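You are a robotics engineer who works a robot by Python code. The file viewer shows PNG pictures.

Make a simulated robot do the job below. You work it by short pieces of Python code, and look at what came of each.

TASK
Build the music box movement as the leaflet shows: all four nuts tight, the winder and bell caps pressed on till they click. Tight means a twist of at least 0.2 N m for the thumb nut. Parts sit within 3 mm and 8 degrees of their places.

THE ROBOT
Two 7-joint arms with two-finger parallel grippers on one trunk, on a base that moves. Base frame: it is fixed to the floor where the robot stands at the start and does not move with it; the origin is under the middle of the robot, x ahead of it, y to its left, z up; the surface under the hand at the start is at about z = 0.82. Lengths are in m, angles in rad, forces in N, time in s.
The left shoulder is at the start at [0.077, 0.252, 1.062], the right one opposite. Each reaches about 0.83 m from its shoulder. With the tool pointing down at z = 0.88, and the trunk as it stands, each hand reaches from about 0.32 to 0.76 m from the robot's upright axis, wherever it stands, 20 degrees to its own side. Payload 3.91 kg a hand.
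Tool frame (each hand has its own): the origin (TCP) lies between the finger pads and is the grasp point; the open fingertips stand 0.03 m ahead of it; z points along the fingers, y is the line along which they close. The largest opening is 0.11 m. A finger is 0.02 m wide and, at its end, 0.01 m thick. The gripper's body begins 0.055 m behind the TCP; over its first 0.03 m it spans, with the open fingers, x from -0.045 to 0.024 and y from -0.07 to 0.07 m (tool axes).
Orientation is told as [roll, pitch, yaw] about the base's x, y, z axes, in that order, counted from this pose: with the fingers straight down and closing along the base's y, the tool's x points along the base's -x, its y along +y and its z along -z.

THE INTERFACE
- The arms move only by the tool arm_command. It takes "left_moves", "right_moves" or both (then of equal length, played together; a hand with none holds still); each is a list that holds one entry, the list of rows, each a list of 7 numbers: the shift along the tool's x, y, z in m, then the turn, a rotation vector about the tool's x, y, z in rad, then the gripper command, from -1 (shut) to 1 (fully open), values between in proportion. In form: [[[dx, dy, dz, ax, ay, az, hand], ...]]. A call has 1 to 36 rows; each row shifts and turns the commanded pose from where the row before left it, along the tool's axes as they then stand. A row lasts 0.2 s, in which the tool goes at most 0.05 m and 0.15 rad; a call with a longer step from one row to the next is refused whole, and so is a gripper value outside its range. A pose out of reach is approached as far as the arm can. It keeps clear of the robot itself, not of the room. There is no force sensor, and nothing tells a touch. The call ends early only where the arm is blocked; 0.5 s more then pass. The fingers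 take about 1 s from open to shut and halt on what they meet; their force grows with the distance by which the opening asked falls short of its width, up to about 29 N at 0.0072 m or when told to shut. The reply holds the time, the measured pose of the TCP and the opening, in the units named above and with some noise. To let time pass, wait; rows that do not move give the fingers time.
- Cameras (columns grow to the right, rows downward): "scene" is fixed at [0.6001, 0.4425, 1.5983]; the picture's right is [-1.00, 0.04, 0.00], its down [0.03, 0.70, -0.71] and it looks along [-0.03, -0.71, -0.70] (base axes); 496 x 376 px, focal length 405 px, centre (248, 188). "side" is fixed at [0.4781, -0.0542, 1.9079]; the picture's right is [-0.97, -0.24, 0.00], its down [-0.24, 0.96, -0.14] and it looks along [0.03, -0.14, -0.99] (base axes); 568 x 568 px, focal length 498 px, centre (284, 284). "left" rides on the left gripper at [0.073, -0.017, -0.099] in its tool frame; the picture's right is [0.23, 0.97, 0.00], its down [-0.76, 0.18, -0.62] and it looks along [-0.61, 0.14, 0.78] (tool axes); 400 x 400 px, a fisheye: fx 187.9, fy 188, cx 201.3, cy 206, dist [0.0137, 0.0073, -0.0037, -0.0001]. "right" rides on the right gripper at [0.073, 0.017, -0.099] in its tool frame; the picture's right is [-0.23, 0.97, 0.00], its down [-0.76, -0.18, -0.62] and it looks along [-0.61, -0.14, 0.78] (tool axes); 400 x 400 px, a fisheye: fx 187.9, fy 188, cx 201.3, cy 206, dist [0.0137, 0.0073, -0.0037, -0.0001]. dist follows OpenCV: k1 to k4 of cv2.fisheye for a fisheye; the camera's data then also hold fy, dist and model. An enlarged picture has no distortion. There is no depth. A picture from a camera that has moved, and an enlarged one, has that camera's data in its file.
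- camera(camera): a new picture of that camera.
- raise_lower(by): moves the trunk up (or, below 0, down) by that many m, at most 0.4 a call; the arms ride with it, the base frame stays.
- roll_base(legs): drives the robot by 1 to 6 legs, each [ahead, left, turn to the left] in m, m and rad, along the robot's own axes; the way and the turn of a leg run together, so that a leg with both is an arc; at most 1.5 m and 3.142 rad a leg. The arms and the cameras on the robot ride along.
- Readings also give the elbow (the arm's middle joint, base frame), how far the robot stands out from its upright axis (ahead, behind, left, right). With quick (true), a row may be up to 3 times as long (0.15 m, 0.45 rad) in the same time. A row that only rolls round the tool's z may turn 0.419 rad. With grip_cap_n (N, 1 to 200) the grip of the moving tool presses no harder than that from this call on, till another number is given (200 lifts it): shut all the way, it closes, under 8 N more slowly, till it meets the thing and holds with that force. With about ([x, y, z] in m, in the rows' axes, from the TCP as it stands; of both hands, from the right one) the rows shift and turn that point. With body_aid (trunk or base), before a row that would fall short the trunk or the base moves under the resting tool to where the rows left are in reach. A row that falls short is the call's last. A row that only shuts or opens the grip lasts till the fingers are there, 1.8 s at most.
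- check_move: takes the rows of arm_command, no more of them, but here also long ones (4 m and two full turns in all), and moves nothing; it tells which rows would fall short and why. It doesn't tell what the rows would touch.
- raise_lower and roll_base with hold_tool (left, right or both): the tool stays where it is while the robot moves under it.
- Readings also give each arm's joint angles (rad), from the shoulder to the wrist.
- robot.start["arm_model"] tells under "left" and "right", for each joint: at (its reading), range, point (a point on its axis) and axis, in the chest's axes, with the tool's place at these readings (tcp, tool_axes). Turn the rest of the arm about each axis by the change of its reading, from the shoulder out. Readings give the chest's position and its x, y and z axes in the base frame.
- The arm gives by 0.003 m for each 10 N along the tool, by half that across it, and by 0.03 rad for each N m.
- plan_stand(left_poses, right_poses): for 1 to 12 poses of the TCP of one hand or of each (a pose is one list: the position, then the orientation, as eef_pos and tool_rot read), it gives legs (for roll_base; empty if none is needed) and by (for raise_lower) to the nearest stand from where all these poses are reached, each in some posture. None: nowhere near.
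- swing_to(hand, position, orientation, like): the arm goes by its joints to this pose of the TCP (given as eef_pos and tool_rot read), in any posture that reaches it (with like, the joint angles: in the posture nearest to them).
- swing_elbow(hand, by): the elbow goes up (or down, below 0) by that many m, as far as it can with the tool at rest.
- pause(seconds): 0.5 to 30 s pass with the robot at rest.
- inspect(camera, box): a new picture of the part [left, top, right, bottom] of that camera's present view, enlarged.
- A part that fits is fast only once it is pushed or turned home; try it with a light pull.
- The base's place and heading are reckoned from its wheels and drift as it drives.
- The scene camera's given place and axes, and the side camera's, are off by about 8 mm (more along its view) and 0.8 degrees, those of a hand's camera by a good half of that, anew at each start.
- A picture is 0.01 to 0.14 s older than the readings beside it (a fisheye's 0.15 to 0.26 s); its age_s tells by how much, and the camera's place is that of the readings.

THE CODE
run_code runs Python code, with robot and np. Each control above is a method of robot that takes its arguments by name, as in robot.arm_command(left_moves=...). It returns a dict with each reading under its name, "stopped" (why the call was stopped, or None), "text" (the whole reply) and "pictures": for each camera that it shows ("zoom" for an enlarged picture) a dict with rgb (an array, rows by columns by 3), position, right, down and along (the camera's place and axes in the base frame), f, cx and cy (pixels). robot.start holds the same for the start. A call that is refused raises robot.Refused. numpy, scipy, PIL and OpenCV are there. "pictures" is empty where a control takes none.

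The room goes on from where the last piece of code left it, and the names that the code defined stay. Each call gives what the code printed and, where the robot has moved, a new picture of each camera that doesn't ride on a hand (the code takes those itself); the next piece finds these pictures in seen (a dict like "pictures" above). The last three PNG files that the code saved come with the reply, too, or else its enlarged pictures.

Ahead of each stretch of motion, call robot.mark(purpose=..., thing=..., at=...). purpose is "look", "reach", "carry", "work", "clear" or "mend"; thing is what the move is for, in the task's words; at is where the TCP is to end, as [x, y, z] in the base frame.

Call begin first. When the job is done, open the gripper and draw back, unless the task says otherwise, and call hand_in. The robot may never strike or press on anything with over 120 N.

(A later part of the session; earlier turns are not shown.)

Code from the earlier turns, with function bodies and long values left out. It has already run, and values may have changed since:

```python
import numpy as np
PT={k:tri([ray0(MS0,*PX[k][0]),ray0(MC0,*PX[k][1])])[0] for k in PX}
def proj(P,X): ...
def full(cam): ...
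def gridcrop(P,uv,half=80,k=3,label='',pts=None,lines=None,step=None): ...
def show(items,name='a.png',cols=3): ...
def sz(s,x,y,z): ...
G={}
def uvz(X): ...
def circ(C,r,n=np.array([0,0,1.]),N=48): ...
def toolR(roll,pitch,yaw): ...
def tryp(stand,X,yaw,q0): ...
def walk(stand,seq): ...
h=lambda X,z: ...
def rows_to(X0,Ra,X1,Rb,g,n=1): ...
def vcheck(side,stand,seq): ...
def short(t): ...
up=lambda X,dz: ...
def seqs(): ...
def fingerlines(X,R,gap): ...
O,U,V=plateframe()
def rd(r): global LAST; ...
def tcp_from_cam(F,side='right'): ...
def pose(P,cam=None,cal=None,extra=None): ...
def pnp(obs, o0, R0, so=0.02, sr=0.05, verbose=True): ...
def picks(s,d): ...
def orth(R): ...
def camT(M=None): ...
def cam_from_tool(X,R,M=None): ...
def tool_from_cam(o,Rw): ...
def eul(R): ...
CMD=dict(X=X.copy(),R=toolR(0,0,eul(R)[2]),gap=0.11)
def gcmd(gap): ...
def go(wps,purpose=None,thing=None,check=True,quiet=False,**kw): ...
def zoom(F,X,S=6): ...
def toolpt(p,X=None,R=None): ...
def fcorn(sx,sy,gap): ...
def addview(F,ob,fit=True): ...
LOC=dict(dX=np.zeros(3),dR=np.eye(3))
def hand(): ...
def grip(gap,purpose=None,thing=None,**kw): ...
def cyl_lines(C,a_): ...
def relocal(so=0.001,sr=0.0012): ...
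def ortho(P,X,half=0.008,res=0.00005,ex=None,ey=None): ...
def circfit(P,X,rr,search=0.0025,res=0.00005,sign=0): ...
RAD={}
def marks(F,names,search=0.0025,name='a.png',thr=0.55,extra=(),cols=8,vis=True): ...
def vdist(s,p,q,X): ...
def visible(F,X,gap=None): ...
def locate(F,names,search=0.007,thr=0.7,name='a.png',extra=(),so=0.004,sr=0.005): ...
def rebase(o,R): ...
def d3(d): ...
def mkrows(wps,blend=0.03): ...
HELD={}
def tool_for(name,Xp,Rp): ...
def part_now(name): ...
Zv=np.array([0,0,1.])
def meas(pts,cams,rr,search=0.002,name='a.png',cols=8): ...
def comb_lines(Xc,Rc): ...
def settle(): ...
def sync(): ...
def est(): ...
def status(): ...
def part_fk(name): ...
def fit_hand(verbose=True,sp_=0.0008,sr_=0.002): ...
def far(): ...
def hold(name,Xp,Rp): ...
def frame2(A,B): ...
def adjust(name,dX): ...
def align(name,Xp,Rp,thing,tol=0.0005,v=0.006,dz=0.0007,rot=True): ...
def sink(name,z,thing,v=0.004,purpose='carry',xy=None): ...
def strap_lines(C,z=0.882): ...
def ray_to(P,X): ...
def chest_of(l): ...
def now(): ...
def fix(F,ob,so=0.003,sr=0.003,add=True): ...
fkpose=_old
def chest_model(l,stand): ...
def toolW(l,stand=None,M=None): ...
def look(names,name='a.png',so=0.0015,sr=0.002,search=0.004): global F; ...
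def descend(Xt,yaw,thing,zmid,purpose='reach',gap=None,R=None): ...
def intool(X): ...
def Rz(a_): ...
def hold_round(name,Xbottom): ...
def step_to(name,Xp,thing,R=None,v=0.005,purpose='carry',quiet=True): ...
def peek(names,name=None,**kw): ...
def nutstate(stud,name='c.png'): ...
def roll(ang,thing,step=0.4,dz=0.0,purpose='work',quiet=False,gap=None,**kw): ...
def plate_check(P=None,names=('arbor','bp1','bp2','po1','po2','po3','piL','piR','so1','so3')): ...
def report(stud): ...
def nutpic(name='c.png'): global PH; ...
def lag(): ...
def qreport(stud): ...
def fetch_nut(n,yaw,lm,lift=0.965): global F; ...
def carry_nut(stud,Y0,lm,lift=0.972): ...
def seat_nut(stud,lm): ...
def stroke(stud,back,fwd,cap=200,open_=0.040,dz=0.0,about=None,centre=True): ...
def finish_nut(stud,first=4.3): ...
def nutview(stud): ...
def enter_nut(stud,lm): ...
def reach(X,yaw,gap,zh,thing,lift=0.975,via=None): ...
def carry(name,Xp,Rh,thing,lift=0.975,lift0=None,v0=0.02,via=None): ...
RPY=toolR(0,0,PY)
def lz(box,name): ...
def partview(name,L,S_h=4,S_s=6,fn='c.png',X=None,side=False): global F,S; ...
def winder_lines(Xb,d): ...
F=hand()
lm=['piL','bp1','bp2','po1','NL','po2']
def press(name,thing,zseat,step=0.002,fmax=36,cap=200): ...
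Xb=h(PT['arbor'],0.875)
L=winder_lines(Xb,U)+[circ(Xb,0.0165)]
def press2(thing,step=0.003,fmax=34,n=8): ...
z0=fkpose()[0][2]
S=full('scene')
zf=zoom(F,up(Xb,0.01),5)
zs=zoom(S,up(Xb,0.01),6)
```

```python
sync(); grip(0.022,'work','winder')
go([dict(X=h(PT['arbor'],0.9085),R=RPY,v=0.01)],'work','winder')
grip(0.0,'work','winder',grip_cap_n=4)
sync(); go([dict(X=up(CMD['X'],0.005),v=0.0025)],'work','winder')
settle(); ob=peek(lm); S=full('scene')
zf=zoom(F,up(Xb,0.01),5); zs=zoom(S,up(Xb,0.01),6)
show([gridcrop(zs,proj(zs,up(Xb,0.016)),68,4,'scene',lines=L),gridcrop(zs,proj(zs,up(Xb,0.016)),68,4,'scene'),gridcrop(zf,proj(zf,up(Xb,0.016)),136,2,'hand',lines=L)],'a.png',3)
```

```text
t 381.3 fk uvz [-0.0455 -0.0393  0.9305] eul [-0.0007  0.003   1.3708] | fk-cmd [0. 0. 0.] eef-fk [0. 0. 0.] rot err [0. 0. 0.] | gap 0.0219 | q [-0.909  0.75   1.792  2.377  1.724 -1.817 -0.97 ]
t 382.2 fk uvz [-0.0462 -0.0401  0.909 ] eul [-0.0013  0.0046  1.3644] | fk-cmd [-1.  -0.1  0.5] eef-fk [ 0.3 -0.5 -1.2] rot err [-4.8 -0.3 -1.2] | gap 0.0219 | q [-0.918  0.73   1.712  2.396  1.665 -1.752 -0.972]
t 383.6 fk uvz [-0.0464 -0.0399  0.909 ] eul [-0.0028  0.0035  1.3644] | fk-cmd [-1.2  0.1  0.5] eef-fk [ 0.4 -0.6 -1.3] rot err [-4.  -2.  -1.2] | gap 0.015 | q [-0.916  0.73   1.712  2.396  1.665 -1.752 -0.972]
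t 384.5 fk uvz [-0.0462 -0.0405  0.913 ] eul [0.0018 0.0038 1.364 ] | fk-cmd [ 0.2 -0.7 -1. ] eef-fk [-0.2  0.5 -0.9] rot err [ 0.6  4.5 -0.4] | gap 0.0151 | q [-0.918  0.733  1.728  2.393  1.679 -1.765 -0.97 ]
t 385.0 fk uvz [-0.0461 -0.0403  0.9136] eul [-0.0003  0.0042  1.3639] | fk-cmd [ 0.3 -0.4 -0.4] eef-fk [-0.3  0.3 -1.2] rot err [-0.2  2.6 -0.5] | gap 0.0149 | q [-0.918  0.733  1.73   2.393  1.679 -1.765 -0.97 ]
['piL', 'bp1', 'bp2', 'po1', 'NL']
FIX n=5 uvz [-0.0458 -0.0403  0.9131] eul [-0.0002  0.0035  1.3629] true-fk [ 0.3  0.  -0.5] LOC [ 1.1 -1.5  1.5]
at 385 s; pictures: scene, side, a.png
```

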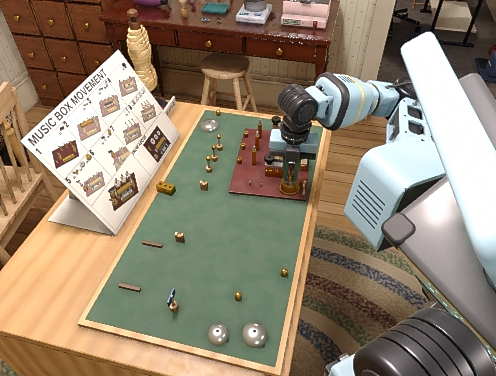

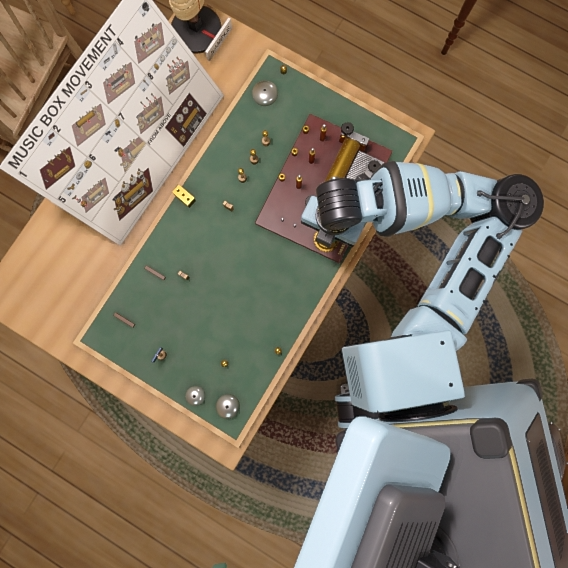

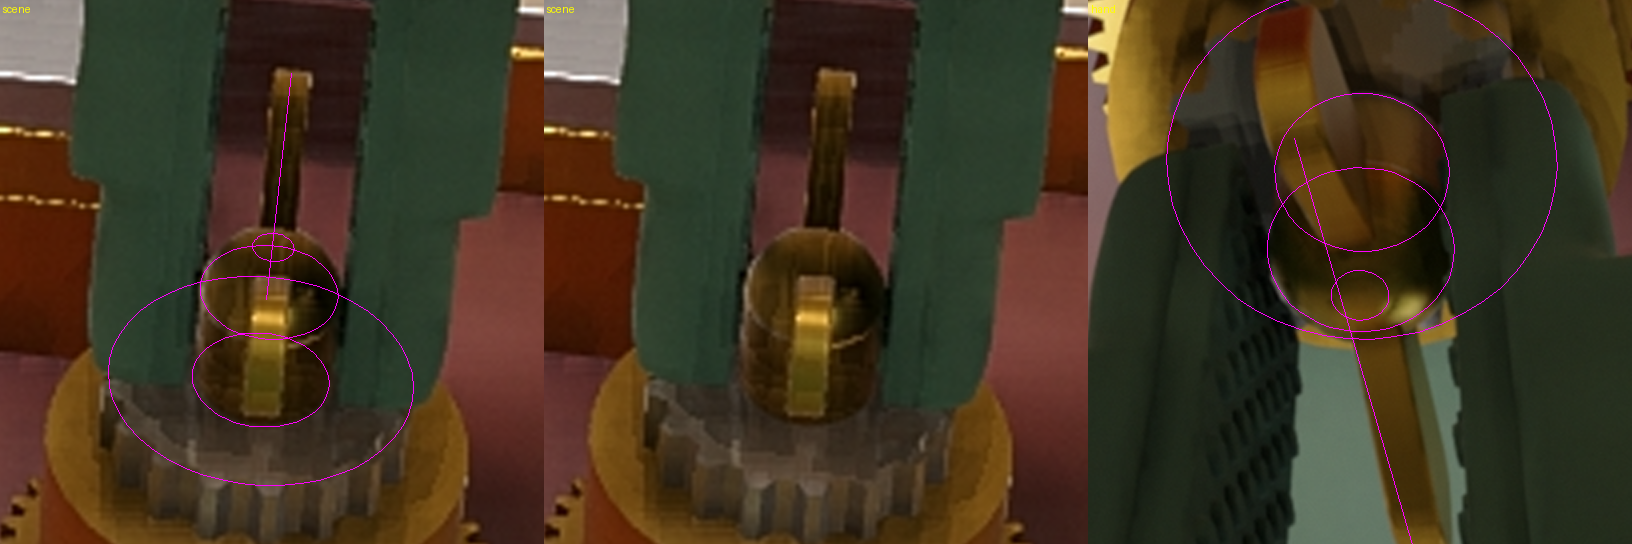

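```python
S=full('scene'); T_=full('side')
res=meas({k:PT[k] for k in ['bk1','bk2','bk3']},[S,T_],RAD['bk1'],search=0.002,name='b.png')
Xk=PT['bk2']; bd=PT['bk1']-PT['bk3']; bd[2]=0; bd/=np.linalg.norm(bd); bn=np.cross(Zv,bd); print(np.degrees(np.arctan2(bd[1],bd[0])))
def block_lines(C,bd,Lh=0.023,Wh=0.010,H=0.022):
    bn=np.cross(Zv,bd); out=[]
    for dz in (0,H): out.append([up(C,dz)+a*Lh*bd+b*Wh*bn for a,b in [(1,1),(1,-1),(-1,-1),(-1,1),(1,1)]])
    return out+[circ(up(C,H)+s*0.015*bd,0.0036) for s in (-1,0,1)]
L=block_lines(h(Xk,0.829),bd)
zs=zoom(S,Xk,4); zt=zoom(T_,Xk,6)
show([gridcrop(zs,proj(zs,Xk),140,2,'scene',lines=L),gridcrop(zt,proj(zt,Xk),140,2,'side',lines=L)],'a.png',2)
```

```text
bk1 scene offset [ 0.1 -0.1  0. ] score 0.96
bk1 side offset [-0.   0.1  0. ] score 0.99
  bk1 tri [-0.0885  0.2992  0.8511] pred [-0.0885  0.2992  0.851 ] err 0.05
bk2 scene offset [-0.1 -0.1  0. ] score 0.94
bk2 side offset [ 0.  -0.1  0. ] score 0.99
  bk2 tri [-0.0924  0.2847  0.8509] pred [-0.0924  0.2847  0.851 ] err 0.03
bk3 scene offset [-0.2 -0.2  0. ] score 0.96
bk3 side offset [-0.   0.1  0. ] score 0.99
  bk3 tri [-0.0963  0.2703  0.8508] pred [-0.0964  0.2703  0.851 ] err 0.09
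-26.979151973355112
at 385 s; pictures: b.png, a.png
```

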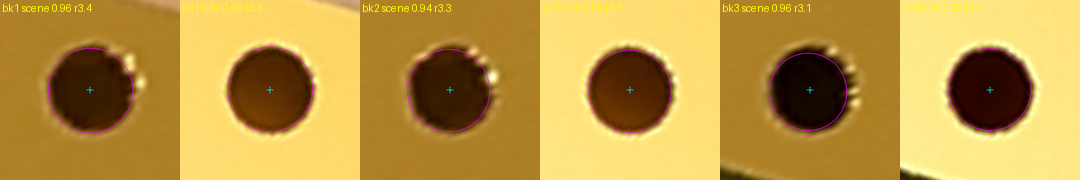

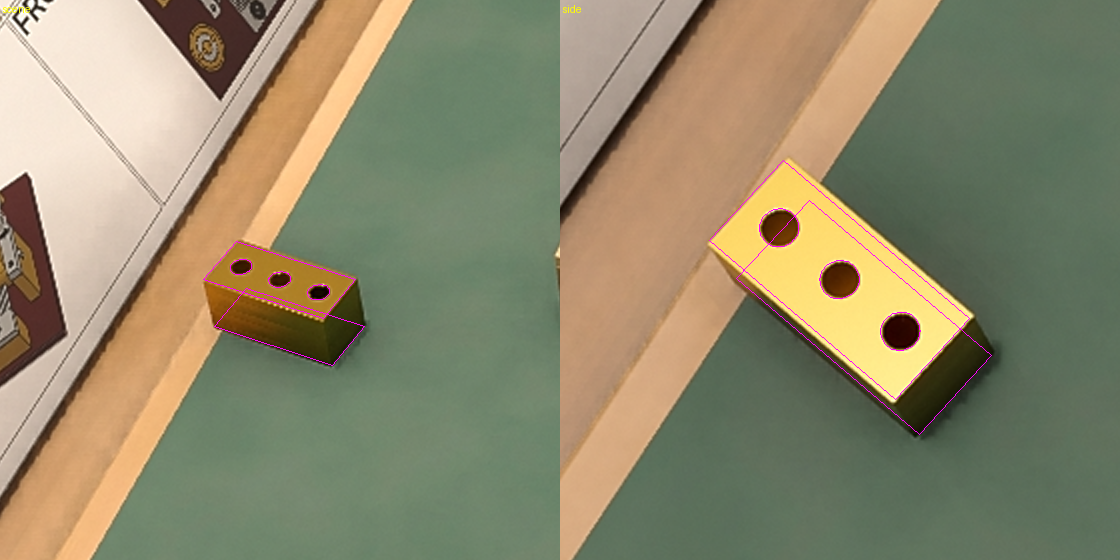

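```python
BY=np.arctan2(bd[1],bd[0])+np.pi/2
grip(0.030,'clear','winder')
far()
wp=[dict(X=h(CMD['X'],0.955),b=0.012),dict(X=h(Xk,0.95),yaw=BY,gap=0.062,b=0.04,w=0.14),dict(X=h(Xk,0.893),v=0.03)]
go(wp,'reach','block',quiet=True); settle()
ob=look(['bk1','bk2','bk3'])
partview(None,L,X=Xk,S_h=3,S_s=4)
```

```text
t 385.5 fk uvz [-0.0454 -0.0404  0.914 ] eul [0.001  0.0029 1.3614] | fk-cmd [ 1.1 -0.6 -0.1] eef-fk [-0.4 -0.7 -0.1] rot err [ 1.4  3.6 -3.1] | gap 0.0298 | q [-0.918  0.733  1.733  2.391  1.682 -1.768 -0.97 ]
t 388.8 fk uvz [-0.0919  0.2866  0.892 ] eul [-0.0009 -0.0054  1.1014] | fk-cmd [ 0.6  1.8 -1. ] eef-fk [ 2.  -1.8  2.5] rot err [ 4.4 -3.2  1.5] | gap 0.0618 | q [-0.812  1.709  1.436  1.194  1.576 -1.628 -0.939]
['bk3']
FIX n=1 uvz [-0.092   0.2853  0.8919] eul [-0.0006 -0.0053  1.1016] true-fk [-0.1 -1.3 -0.1] LOC [-0.1 -1.3 -0.1]
at 389 s; pictures: scene, side, a.png, c.png
```

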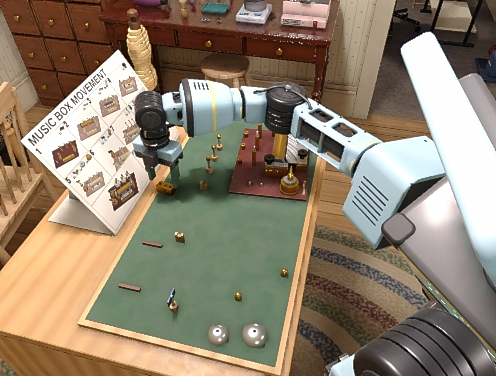

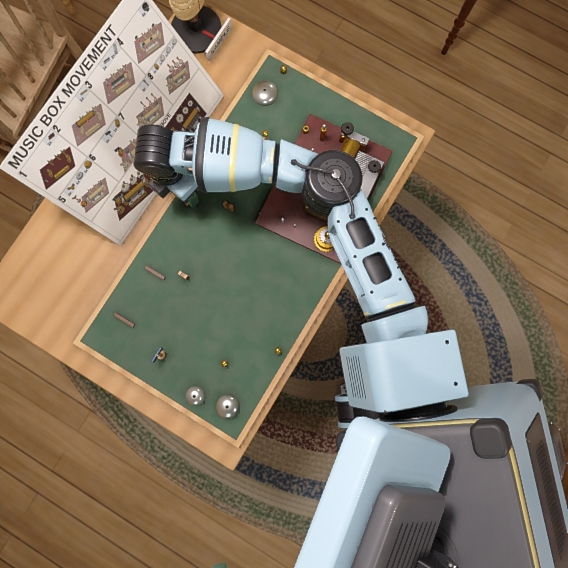

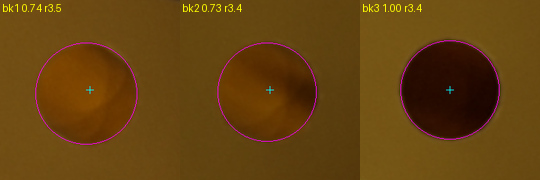

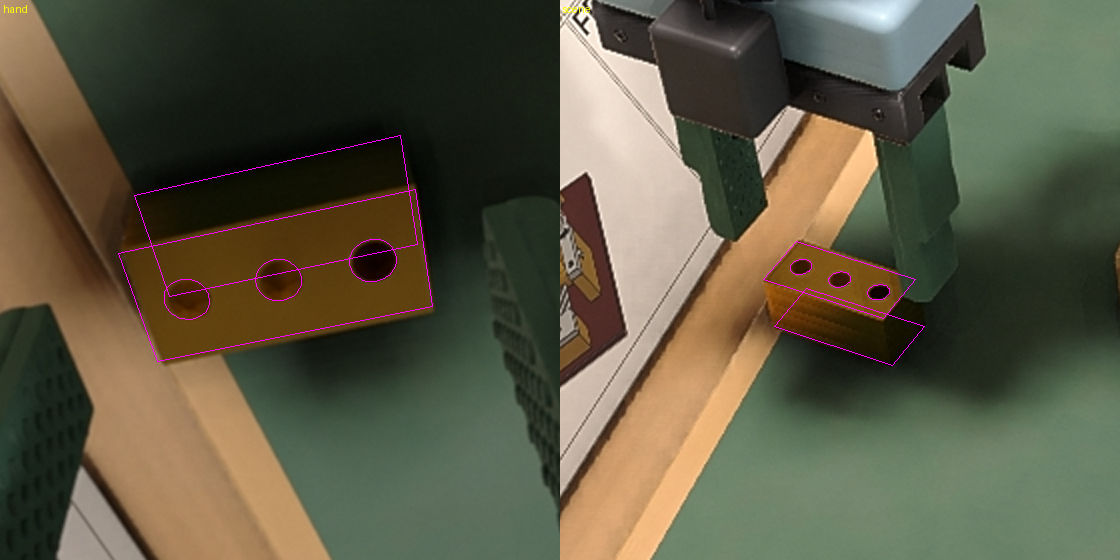

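```python
descend(h(Xk,0.8660),BY,'block',0.872)
ob=None
grip(0.0,'reach','block',grip_cap_n=20); settle()
F=hand(); S=full('scene')
res=meas({k:PT[k] for k in ['bk1','bk2','bk3']},[F,S],RAD['bk1'],search=0.003,name='b.png')
partview(None,L,X=Xk,S_h=3,S_s=4)
```

```text
t 389.6 fk uvz [-0.0934  0.2837  0.8714] eul [-0.0002  0.0034  1.1033] | fk-cmd [-0.9 -1.1 -0.6] eef-fk [-0.  -0.1 -0. ] rot err [-3.1  1.4  3.4] | gap 0.0618 | q [-0.841  1.705  1.405  1.21   1.587 -1.576 -0.929]
t 390.1 fk uvz [-0.0928  0.2853  0.8663] eul [-0.0013  0.0031  1.1011] | fk-cmd [-1.3 -0.6 -0.3] eef-fk [1.  0.9 0.5] rot err [-3.4  0.2  1.2] | gap 0.0618 | q [-0.848  1.709  1.396  1.201  1.592 -1.56  -0.932]
t 391.5 fk uvz [-0.0927  0.2849  0.8665] eul [0.0002 0.0043 1.1011] | fk-cmd [-1.2 -1.  -0.2] eef-fk [0.4 1.1 0.4] rot err [-3.7  2.1  1.2] | gap 0.0458 | q [-0.848  1.709  1.396  1.201  1.592 -1.562 -0.932]
t 392.0 fk uvz [-0.0927  0.2849  0.8665] eul [0.0002 0.0043 1.1011] | fk-cmd [-1.2 -1.  -0.2] eef-fk [0.4 1.1 0.4] rot err [-3.7  2.1  1.2] | gap 0.0458 | q [-0.848  1.709  1.396  1.201  1.592 -1.562 -0.932]
bk1 right offset [-0.2 -0.4  0. ] score 0.45
bk1 scene offset [0.3 0.3 0. ] score 0.88
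bk2 right offset [-0.2 -0.2  0. ] score 0.60
bk2 scene offset [0.2 0.5 0. ] score 0.98
bk3 right offset [-0.   0.1  0. ] score 1.00
bk3 scene offset [0.1 0.7 0. ] score 0.68
at 392 s; pictures: scene, side, b.png, c.png
```

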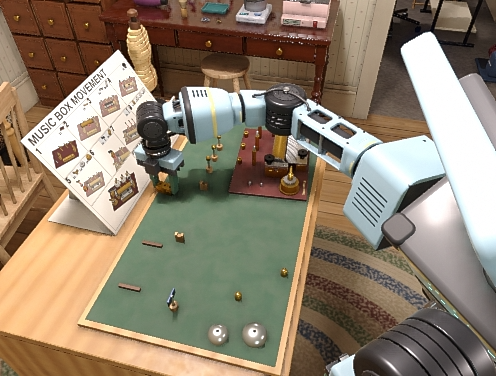

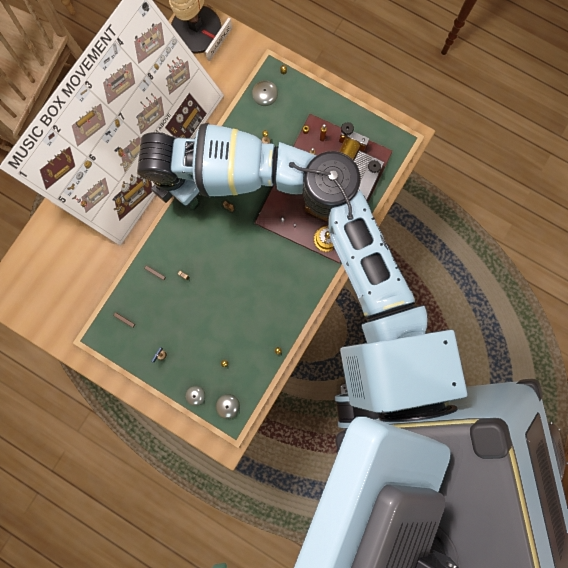

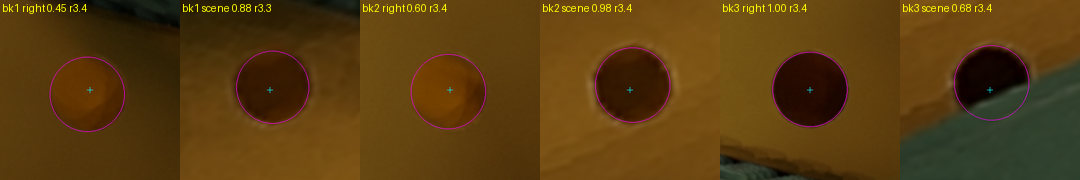

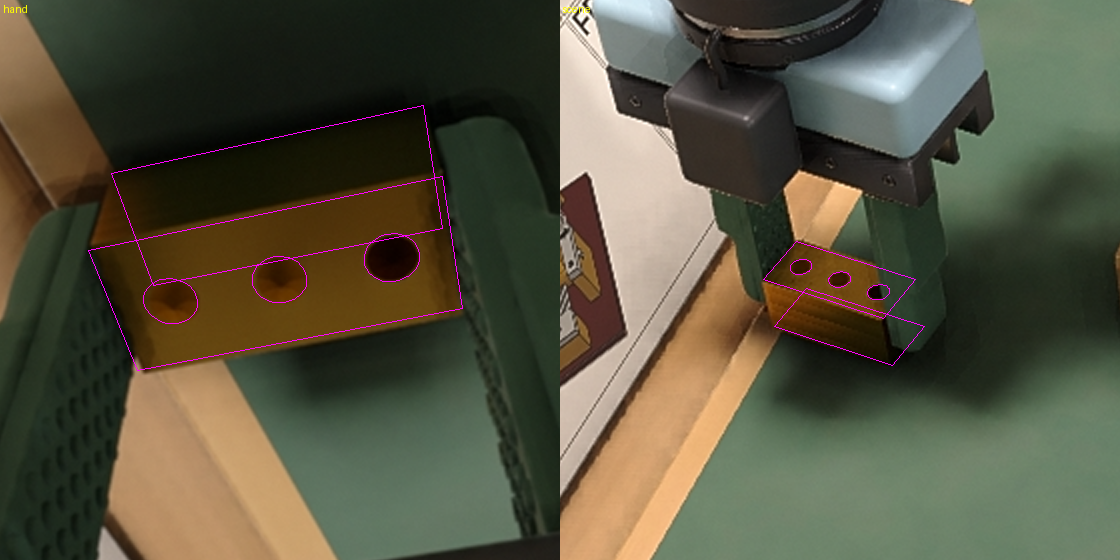

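```python
hold('block',h(PT['bk2'],0.829)-0.0001*U-0.0002*V,Rz(np.arctan2(bd[1],bd[0])-np.pi/2)); print(HELD['block'])
BK=h((PT['bp1']+PT['bp2'])/2,0.841); RBK=Rz(np.arctan2(V[1],V[0])-np.pi/2)
_,Rh=tool_for('block',BK,RBK); print(eul(Rh))
far()
carry('block',h(BK,0.861),Rh,'block',lift=0.925)
lm=['piL','NL','po1','po2','so1','so2','NC1']
ob=look(lm)
P_,R_=part_fk('block'); print('part',uvz(P_),eul(R_@toolR(0,0,0)),'target',uvz(BK),eul(RBK@toolR(0,0,0)))
S=full('scene')
res=meas({'h%d'%s:up(P_,0.022)+s*0.015*R_[:,1] for s in (1,0,-1)},[F,S],RAD['bk1'],search=0.002,name='b.png')
partview('block',block_lines(P_,R_[:,1])+[circ(PT['bp1'],0.0016),circ(PT['bp2'],0.0016)],S_h=3,S_s=6)
```

```text
(array([0.    , 0.0003, 0.0375]), array([[ 1.    ,  0.0012,  0.0043],
       [ 0.0012, -1.    ,  0.0002],
       [ 0.0043, -0.0002, -1.    ]]))
[0.0002 0.0043 1.3668]
t 395.0 fk uvz [-0.0491  0.0493  0.8994] eul [0.0009 0.0021 1.3694] | fk-cmd [-0.9 -0.9  1. ] eef-fk [-0.1 -0.9 -2.2] rot err [2.3 0.2 2.7] | gap 0.0458 | q [-0.81   0.997  1.592  2.142  1.578 -1.785 -0.97 ]
['piL', 'po1', 'so1']
FIX n=3 uvz [-0.0478  0.048   0.9006] eul [0.0031 0.0003 1.3685] true-fk [ 1.4 -1.4  1.2] LOC [ 1.4 -1.4  1.2]
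part [-0.0477  0.0476  0.8632] [-0.0029  0.004  -1.7743] target [-0.048   0.0499  0.841 ] [ 0.     0.    -1.776]
h1 right offset [ 0.1 -0.1  0. ] score 0.80
h1 scene offset [-2.  -0.4  0. ] score 0.42
h0 right offset [0.1 0.1 0. ] score 0.99
h0 scene offset [-2.  0.  0.] score 0.53
h-1 right offset [0.  0.3 0. ] score 0.99
h-1 scene offset [-2.   0.1  0. ] score 0.45
at 395 s; pictures: scene, side, a.png, b.png, c.png
```

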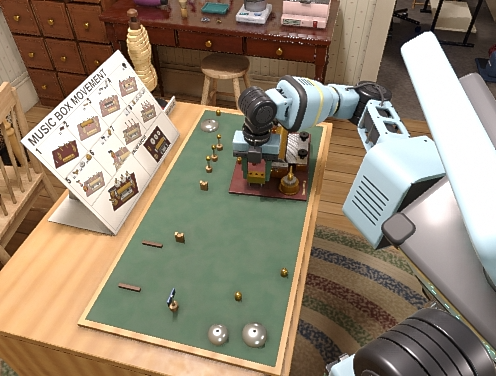

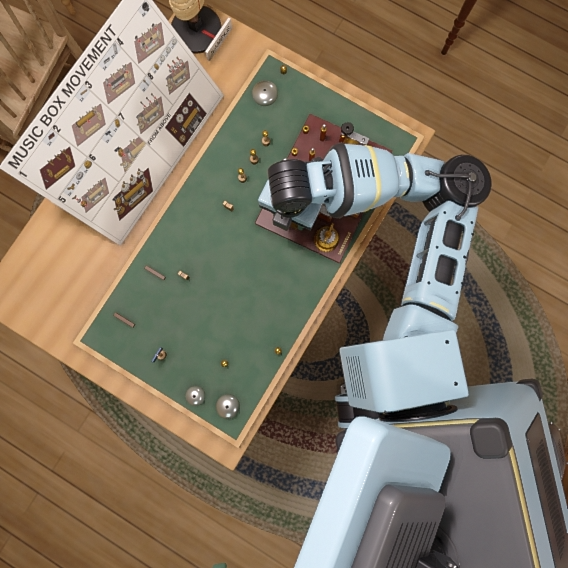

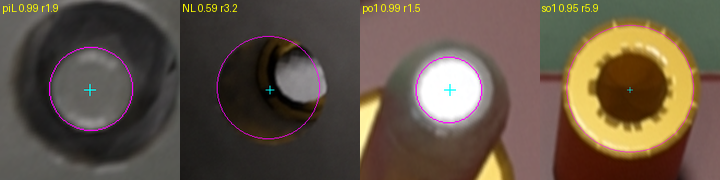

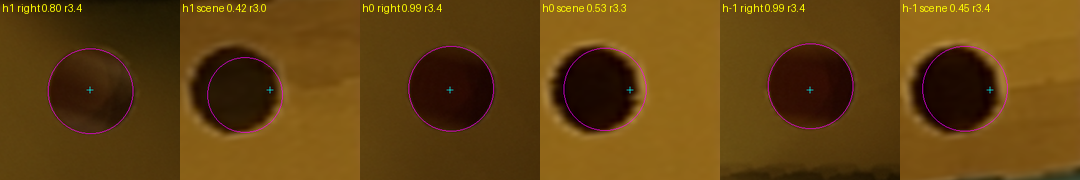

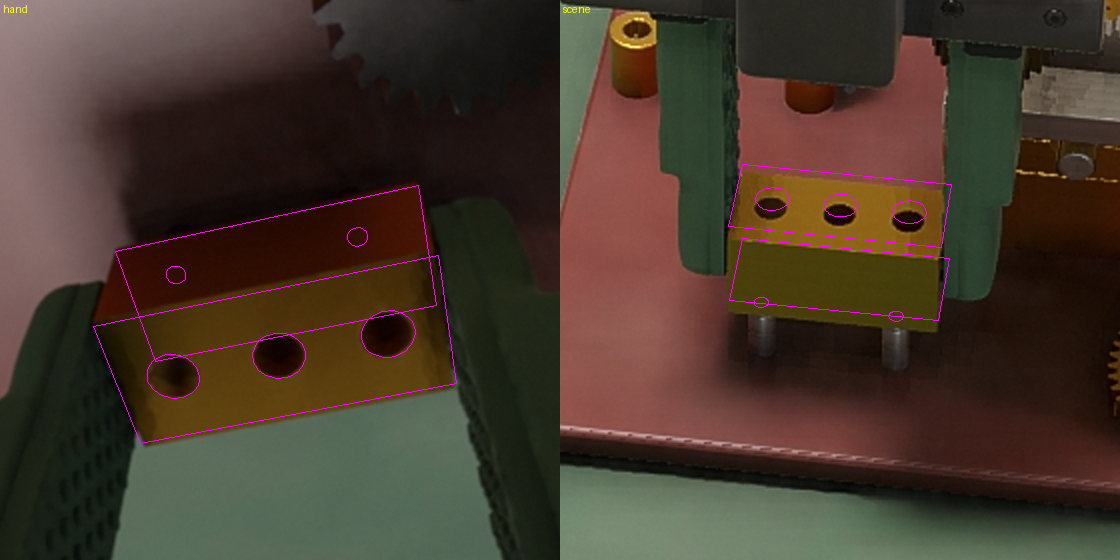

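```python
pts={'h%d'%s:up(P_,0.022)+s*0.015*R_[:,1] for s in (1,0,-1)}
res=meas(pts,[F,S],RAD['bk1'],search=0.004,name='b.png')
d=np.mean([res[k]-pts[k] for k in pts if k in res],0); print(d3(d)); adjust('block',d)
P_,R_=part_fk('block'); print('part',uvz(P_),'target',uvz(BK),HELD['block'][0])
partview('block',block_lines(P_,R_[:,1])+[circ(PT['bp1'],0.0016),circ(PT['bp2'],0.0016)],S_h=3,S_s=6)
```

```text
h1 right offset [ 0.1 -0.1  0. ] score 0.79
h1 scene offset [-2.8  0.1  0. ] score 0.98
  h1 tri [-0.0487  0.0629  0.8834] pred [-0.0477  0.0626  0.8851] err 0.03
h0 right offset [0.1 0.1 0. ] score 0.99
h0 scene offset [-2.8  0.   0. ] score 0.98
  h0 tri [-0.0486  0.0478  0.8834] pred [-0.0477  0.0476  0.8852] err 0.06
h-1 right offset [0.  0.3 0. ] score 0.99
h-1 scene offset [-2.9  0.1  0. ] score 0.99
  h-1 tri [-0.0487  0.0328  0.8835] pred [-0.0477  0.0326  0.8852] err 0.04
[-1.   0.3 -1.7]
part [-0.0487  0.0479  0.8614] target [-0.048   0.0499  0.841 ] [-0.0009 -0.      0.0392]
at 395 s; pictures: b.png, c.png
```

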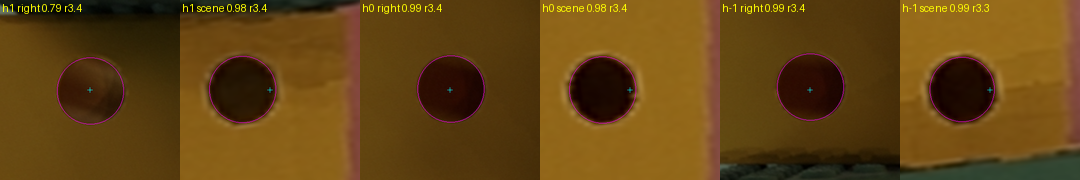

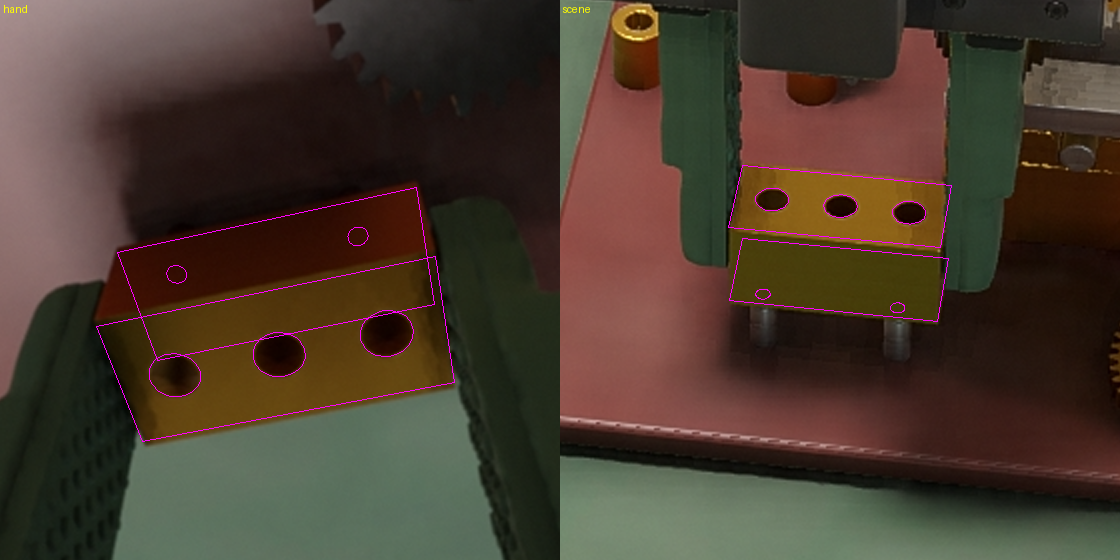

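```python
step_to('block',h(BK,0.8552),'block',v=0.004); settle()
ob=peek(lm); P_,R_=part_fk('block'); S=full('scene')
pts={'h%d'%s:up(P_,0.022)+s*0.015*R_[:,1] for s in (1,0,-1)}
res=meas(pts,[F,S],RAD['bk1'],search=0.002,name='b.png')
d=np.mean([res[k]-pts[k] for k in pts if k in res],0); adjust('block',d)
P_,R_=part_fk('block'); e=(P_-BK); print('part',uvz(P_),'err',d3(e),eul(R_@toolR(0,0,0)))
if np.linalg.norm(e[:2])<0.0011:
    sink('block',0.849,'block',v=0.004,xy=BK)
    if fkpose()[0][2]-CMD['X'][2]<0.0015: sink('block',0.8405,'block',v=0.005,xy=BK)
    settle()
P_,R_=part_fk('block')
partview('block',block_lines(BK,V),S_h=3,S_s=6)
```

```text
t 396.3 fk uvz [-0.0472  0.0507  0.8949] eul [0.0056 0.0019 1.3683] | fk-cmd [-0.2  0.8  0.5] eef-fk [ 0.5 -0.2  0.5] rot err [-1.1  2.8 -0.1] | gap 0.0458 | q [-0.812  1.002  1.573  2.133  1.567 -1.77  -0.974]
['piL', 'po1', 'so1']
FIX n=3 uvz [-0.0474  0.0512  0.8953] eul [0.0046 0.0005 1.3684] true-fk [-0.2  0.4  0.4] LOC [ 1.2 -1.   1.6]
h1 right offset [-0.2  0.   0. ] score 0.58
h1 scene offset [0. 0. 0.] score 0.98
h0 right offset [-0.   0.1  0. ] score 0.99
h0 scene offset [-0.  -0.1  0. ] score 0.99
  h0 tri [-0.0483  0.051   0.8781] pred [-0.0483  0.051   0.8781] err 0.10
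h-1 right offset [0.  0.2 0. ] score 0.98
h-1 scene offset [-0.  -0.1  0. ] score 0.98
  h-1 tri [-0.0483  0.036   0.8781] pred [-0.0483  0.036   0.8782] err 0.12
part [-0.0483  0.051   0.8561] err [-0.3  1.1 15.1] [-0.0044  0.0037 -1.7744]
at 396 s; pictures: scene, side, b.png, c.png
```

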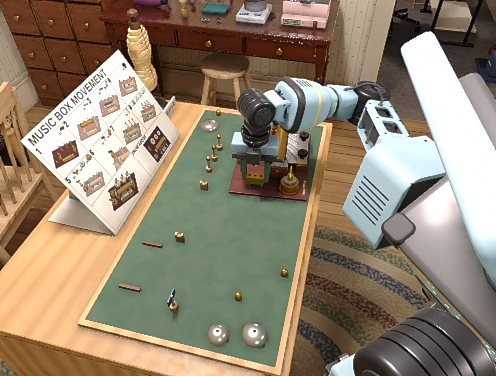

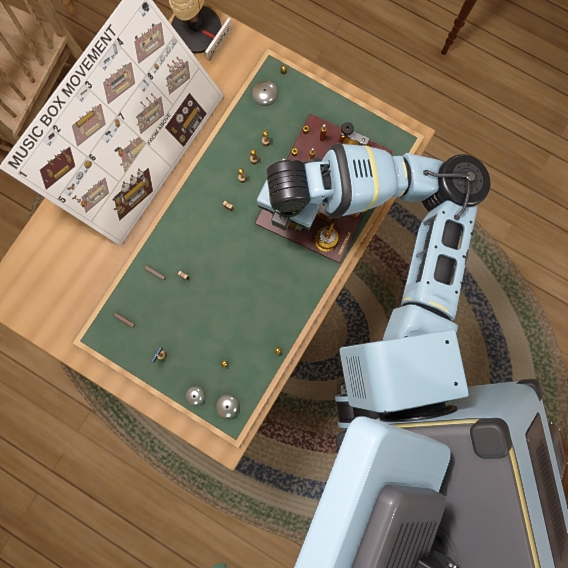

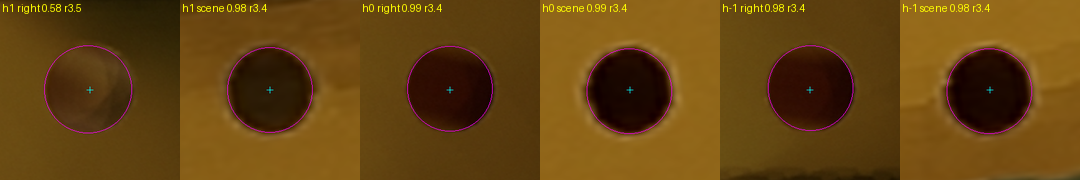

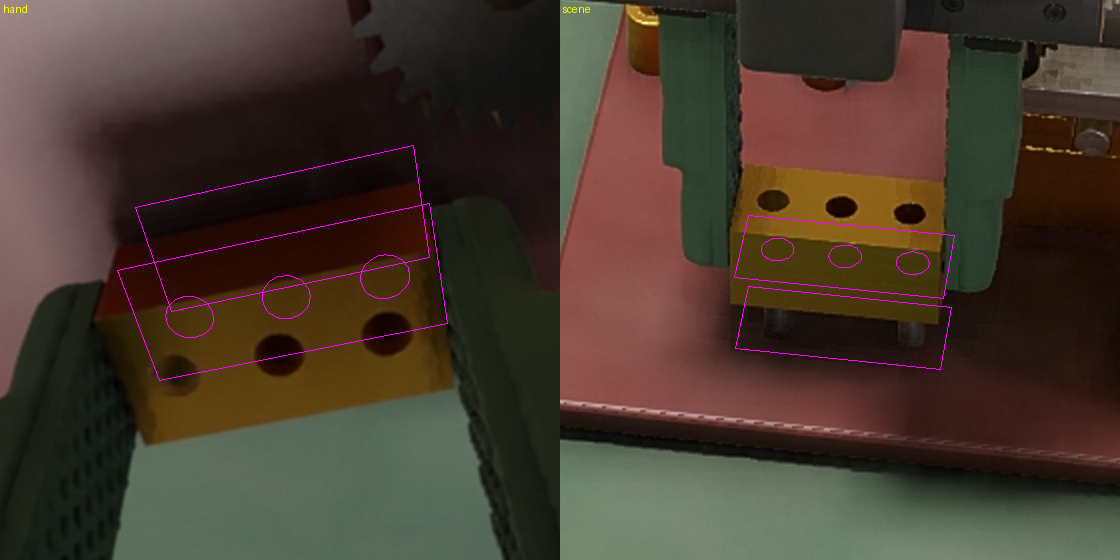

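```python
sink('block',0.850,'block',v=0.003,xy=BK)
if fkpose()[0][2]-CMD['X'][2]<0.0018: sink('block',0.8405,'block',v=0.005,xy=BK)
settle()
P_,R_=part_fk('block')
partview('block',block_lines(BK,V),S_h=3,S_s=6)
T_=full('side')
res=meas({'h%d'%s:up(BK,0.022)+s*0.015*V for s in (1,0,-1)},[F,S],RAD['bk1'],search=0.003,name='b.png')
```

```text
t 397.1 fk uvz [-0.0468  0.0504  0.8885] eul [0.0044 0.0005 1.3674] | fk-cmd [0.1 1.  0.2] eef-fk [-1.   0.2  0.5] rot err [ 0.1  1.3 -1. ] | gap 0.0458 | q [-0.812  0.995  1.552  2.136  1.555 -1.752 -0.977]
part [-0.0477  0.0503  0.8493]
t 397.8 fk uvz [-0.0462  0.0496  0.88  ] eul [ 0.0058 -0.0002  1.3671] | fk-cmd [1.1 0.6 0.5] eef-fk [-0.5 -0.2  1.2] rot err [ 1.1  2.6 -1.4] | gap 0.0458 | q [-0.812  0.988  1.525  2.138  1.541 -1.73  -0.981]
part [-0.0471  0.0494  0.8408]
t 398.3 fk uvz [-0.0466  0.0497  0.8806] eul [ 0.0036 -0.0001  1.3688] | fk-cmd [0.6 0.7 1.1] eef-fk [ 0.1 -0.3  0.6] rot err [0.5 0.5 0.4] | gap 0.0458 | q [-0.812  0.988  1.527  2.14   1.541 -1.73  -0.981]
h1 right offset [ 0.6 -0.1  0. ] score 0.43
h1 scene offset [ 0.6 -0.3  0. ] score 0.95
h0 right offset [ 0.2 -0.2  0. ] score 0.99
h0 scene offset [ 0.7 -0.4  0. ] score 0.98
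  h0 tri [-0.0476  0.0496  0.8633] pred [-0.048   0.0499  0.863 ] err 0.10
h-1 right offset [ 0.3 -0.3  0. ] score 0.97
h-1 scene offset [ 0.7 -0.3  0. ] score 0.98
  h-1 tri [-0.0476  0.0346  0.8633] pred [-0.048   0.0349  0.863 ] err 0.06
at 398 s; pictures: scene, side, c.png, b.png
```

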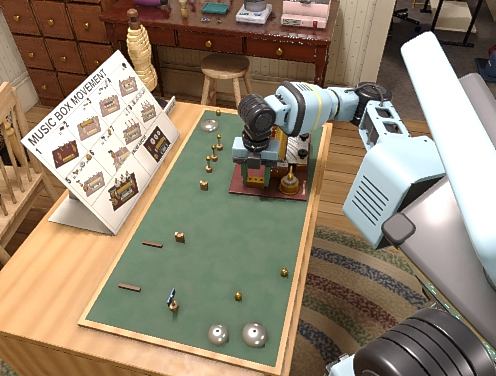

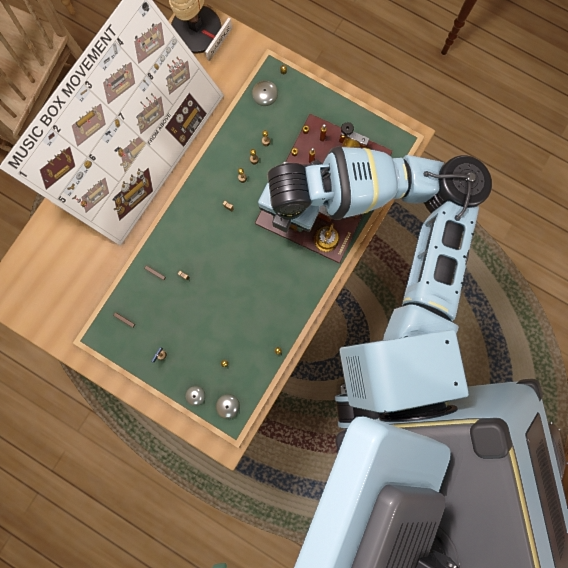

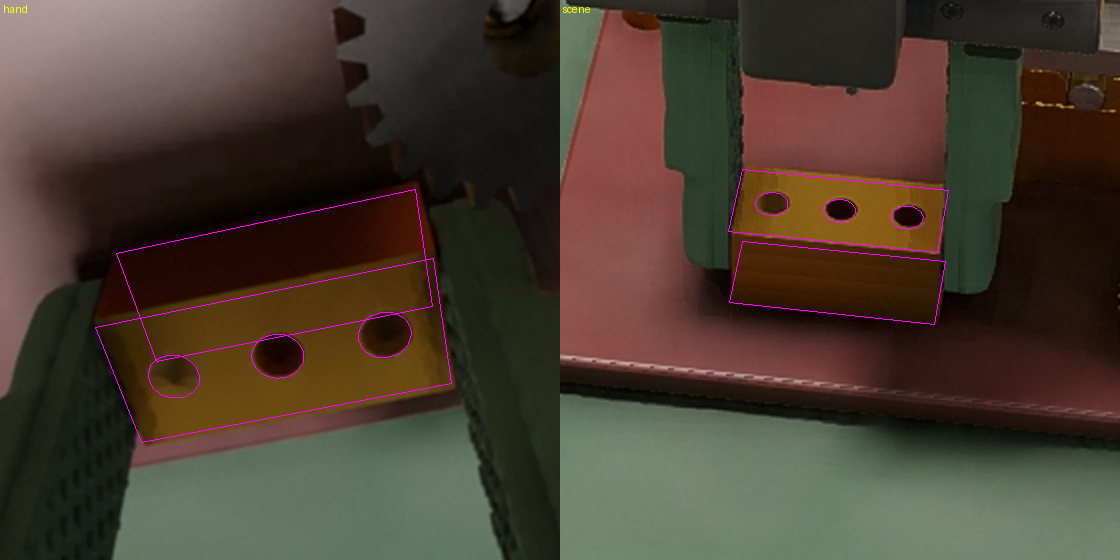

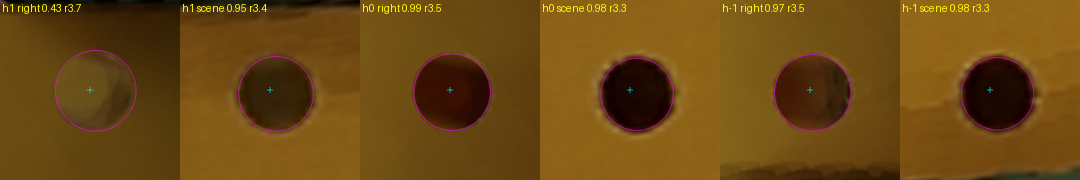

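```python
Xf=h(G['flyhole'],0.881); fd=G['fly2']-G['fly1']; fd[2]=0; fd/=np.linalg.norm(fd); print(np.degrees(np.arctan2(fd[1],fd[0])))
def fly_lines(Xtop,fd,Lf=0.052):
    fn=np.cross(Zv,fd)
    out=[[Xtop+a*0.0167*fd+b*0.0015*fn for a,b in [(1,1),(1,-1),(-1,-1),(-1,1),(1,1)]]]
    out+=[[up(Xtop,-0.018)+a*0.0167*fd+b*0.0015*fn for a,b in [(1,1),(1,-1),(-1,-1),(-1,1),(1,1)]]]
    return out+[circ(up(Xtop,-Lf),0.003),circ(up(Xtop,-0.0396),0.003),circ(up(Xtop,0),0.003)]
L=fly_lines(Xf,fd)
Xc=up(Xf,-0.022)
zs=zoom(S,Xc,6); zt=zoom(T_,Xc,6)
show([gridcrop(zs,proj(zs,Xc),140,2,'scene',lines=L),gridcrop(zt,proj(zt,Xc),70,4,'side',lines=L),gridcrop(zs,proj(zs,Xc),140,2,'scene'),gridcrop(zt,proj(zt,Xc),70,4,'side')],'a.png',2)
```

```text
73.15502346321878
at 398 s; pictures: a.png
```

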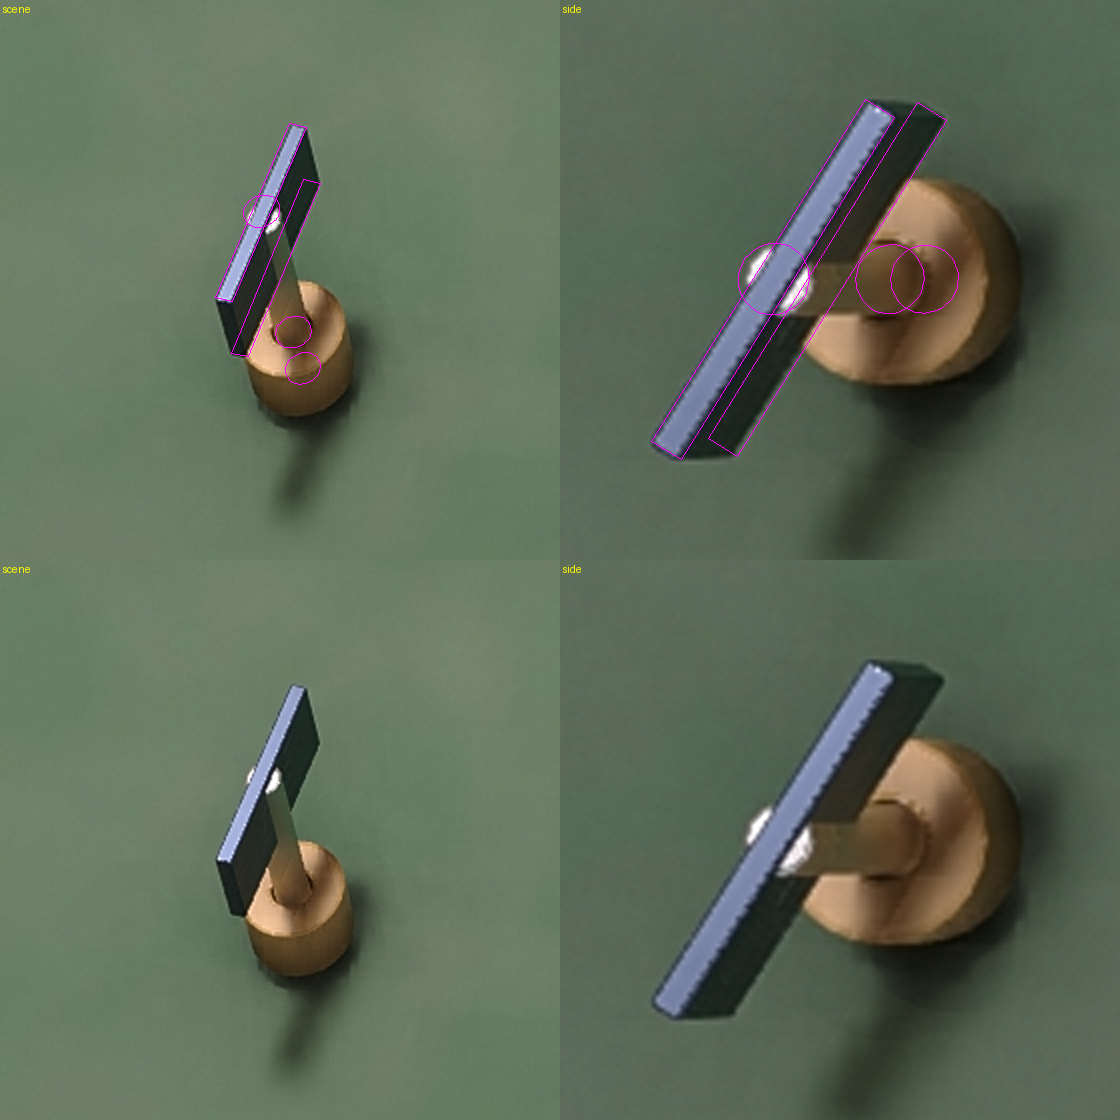

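```python
PT['fh']=res['h0'].copy(); PT['fh'][2]=0.863; RAD['fh']=RAD['bk1']
FY=np.arctan2(fd[1],fd[0])
LOCp=dict(dX=LOC['dX'].copy(),dR=LOC['dR'].copy())
grip(0.056,'clear','block')
far()
wp=[dict(X=h(CMD['X'],0.925),b=0.012),dict(X=h(CMD['X']-0.06*U+0.02*V,0.945),gap=0.024,b=0.03),dict(X=h(Xf,0.945),yaw=FY,b=0.025,w=0.14),dict(X=h(Xf,0.918),v=0.02)]
go(wp,'reach','fly',quiet=True); settle()
ob=look(['bellS','bellM'])
partview(None,L,X=Xc,S_h=3,S_s=4)
res=meas({'fh':PT['fh']},[S,full('side')],RAD['bk1'],name=None)
```

```text
t 398.9 fk uvz [-0.0461  0.0499  0.8807] eul [ 0.0038 -0.0003  1.3669] | fk-cmd [1.1 0.9 1.2] eef-fk [-0.3 -0.5  0.6] rot err [ 0.8  0.6 -1.6] | gap 0.056 | q [-0.812  0.988  1.527  2.138  1.541 -1.73  -0.981]
t 402.5 fk uvz [-0.4219  0.1702  0.9185] eul [ 0.     -0.001   1.2754] | fk-cmd [-0.2  0.7  0.5] eef-fk [ 1.  -0.6  2.5] rot err [ 1.  -0.3 -1.4] | gap 0.0247 | q [-0.796  2.149  1.449  1.688  1.686 -1.611 -0.182]
[]
no landmarks
fh scene offset [-1.1 -0.4  0. ] score 0.95
fh side offset [-0.8 -2.   0. ] score 0.14
at 402 s; pictures: scene, side, a.png, c.png
```

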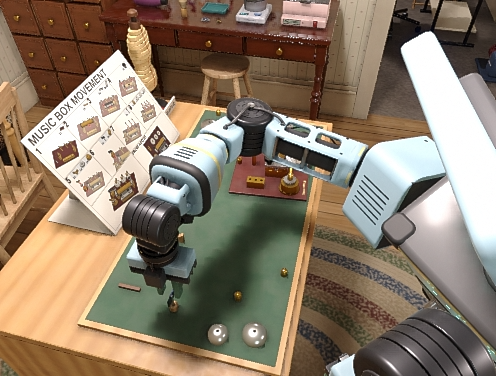

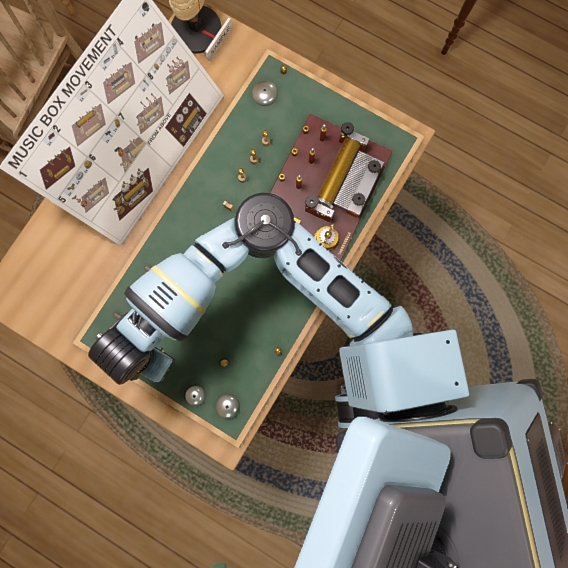

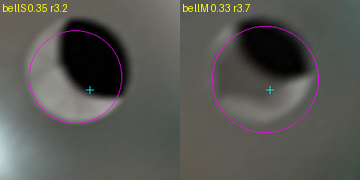

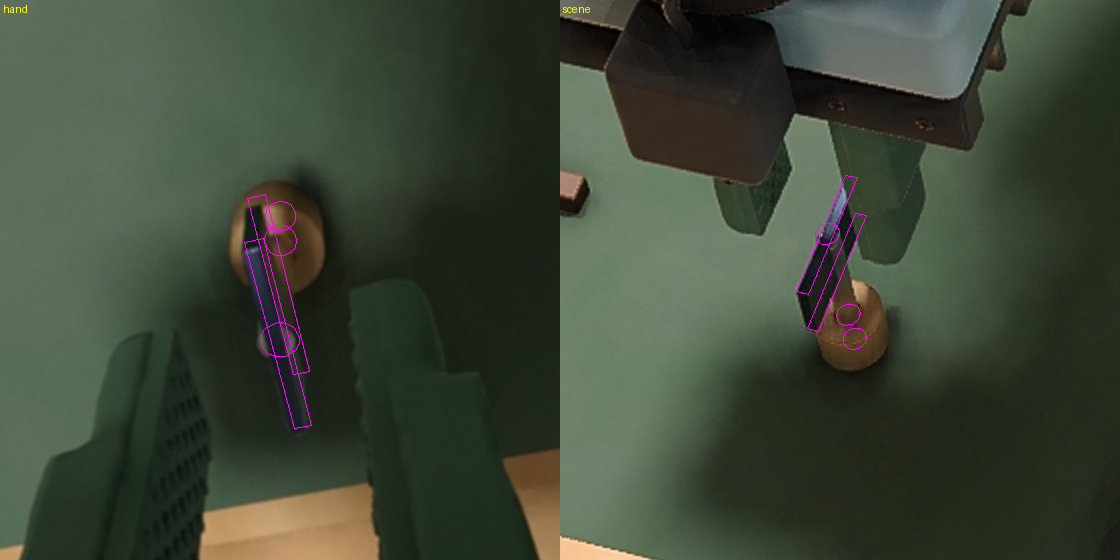

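```python
Xv=0.5*(sz('c',253,249,0.881)+sz('c',300,431,0.881)); print(d3(Xv-Xf))
Xg=0.5*(Xv+Xf)
descend(h(Xg,0.8868),FY,'fly',0.893)
grip(0.0,'reach','fly',grip_cap_n=15); settle()
partview(None,L,X=Xc,S_h=3,S_s=4)
```

```text
[-0.9  0.7  0. ]
t 403.4 fk uvz [-0.4213  0.1693  0.891 ] eul [0.0013 0.0001 1.2739] | fk-cmd [ 0.8 -0.5 -2. ] eef-fk [ 0.1 -0.3  1.9] rot err [ 0.3  1.3 -2.9] | gap 0.0247 | q [-0.831  2.143  1.417  1.702  1.66  -1.553 -0.176]
t 403.9 fk uvz [-0.4242  0.1702  0.8878] eul [-0.0001 -0.0009  1.275 ] | fk-cmd [-1.2 -0.1 -1. ] eef-fk [1.5 0.7 1.3] rot err [ 0.9 -0.3 -1.7] | gap 0.0247 | q [-0.853  2.149  1.44   1.696  1.648 -1.557 -0.175]
t 405.6 fk uvz [-0.4242  0.1702  0.8881] eul [-0.0002 -0.001   1.275 ] | fk-cmd [-1.2 -0.1 -0.7] eef-fk [1.6 0.7 1.2] rot err [ 0.9 -0.5 -1.7] | gap 0.0049 | q [-0.853  2.149  1.44   1.696  1.648 -1.557 -0.175]
t 406.1 fk uvz [-0.4242  0.1702  0.8881] eul [-0.0002 -0.001   1.275 ] | fk-cmd [-1.2 -0.1 -0.7] eef-fk [1.6 0.7 1.2] rot err [ 0.9 -0.5 -1.7] | gap 0.0049 | q [-0.853  2.149  1.44   1.696  1.648 -1.557 -0.175]
at 406 s; pictures: scene, side, c.png
```

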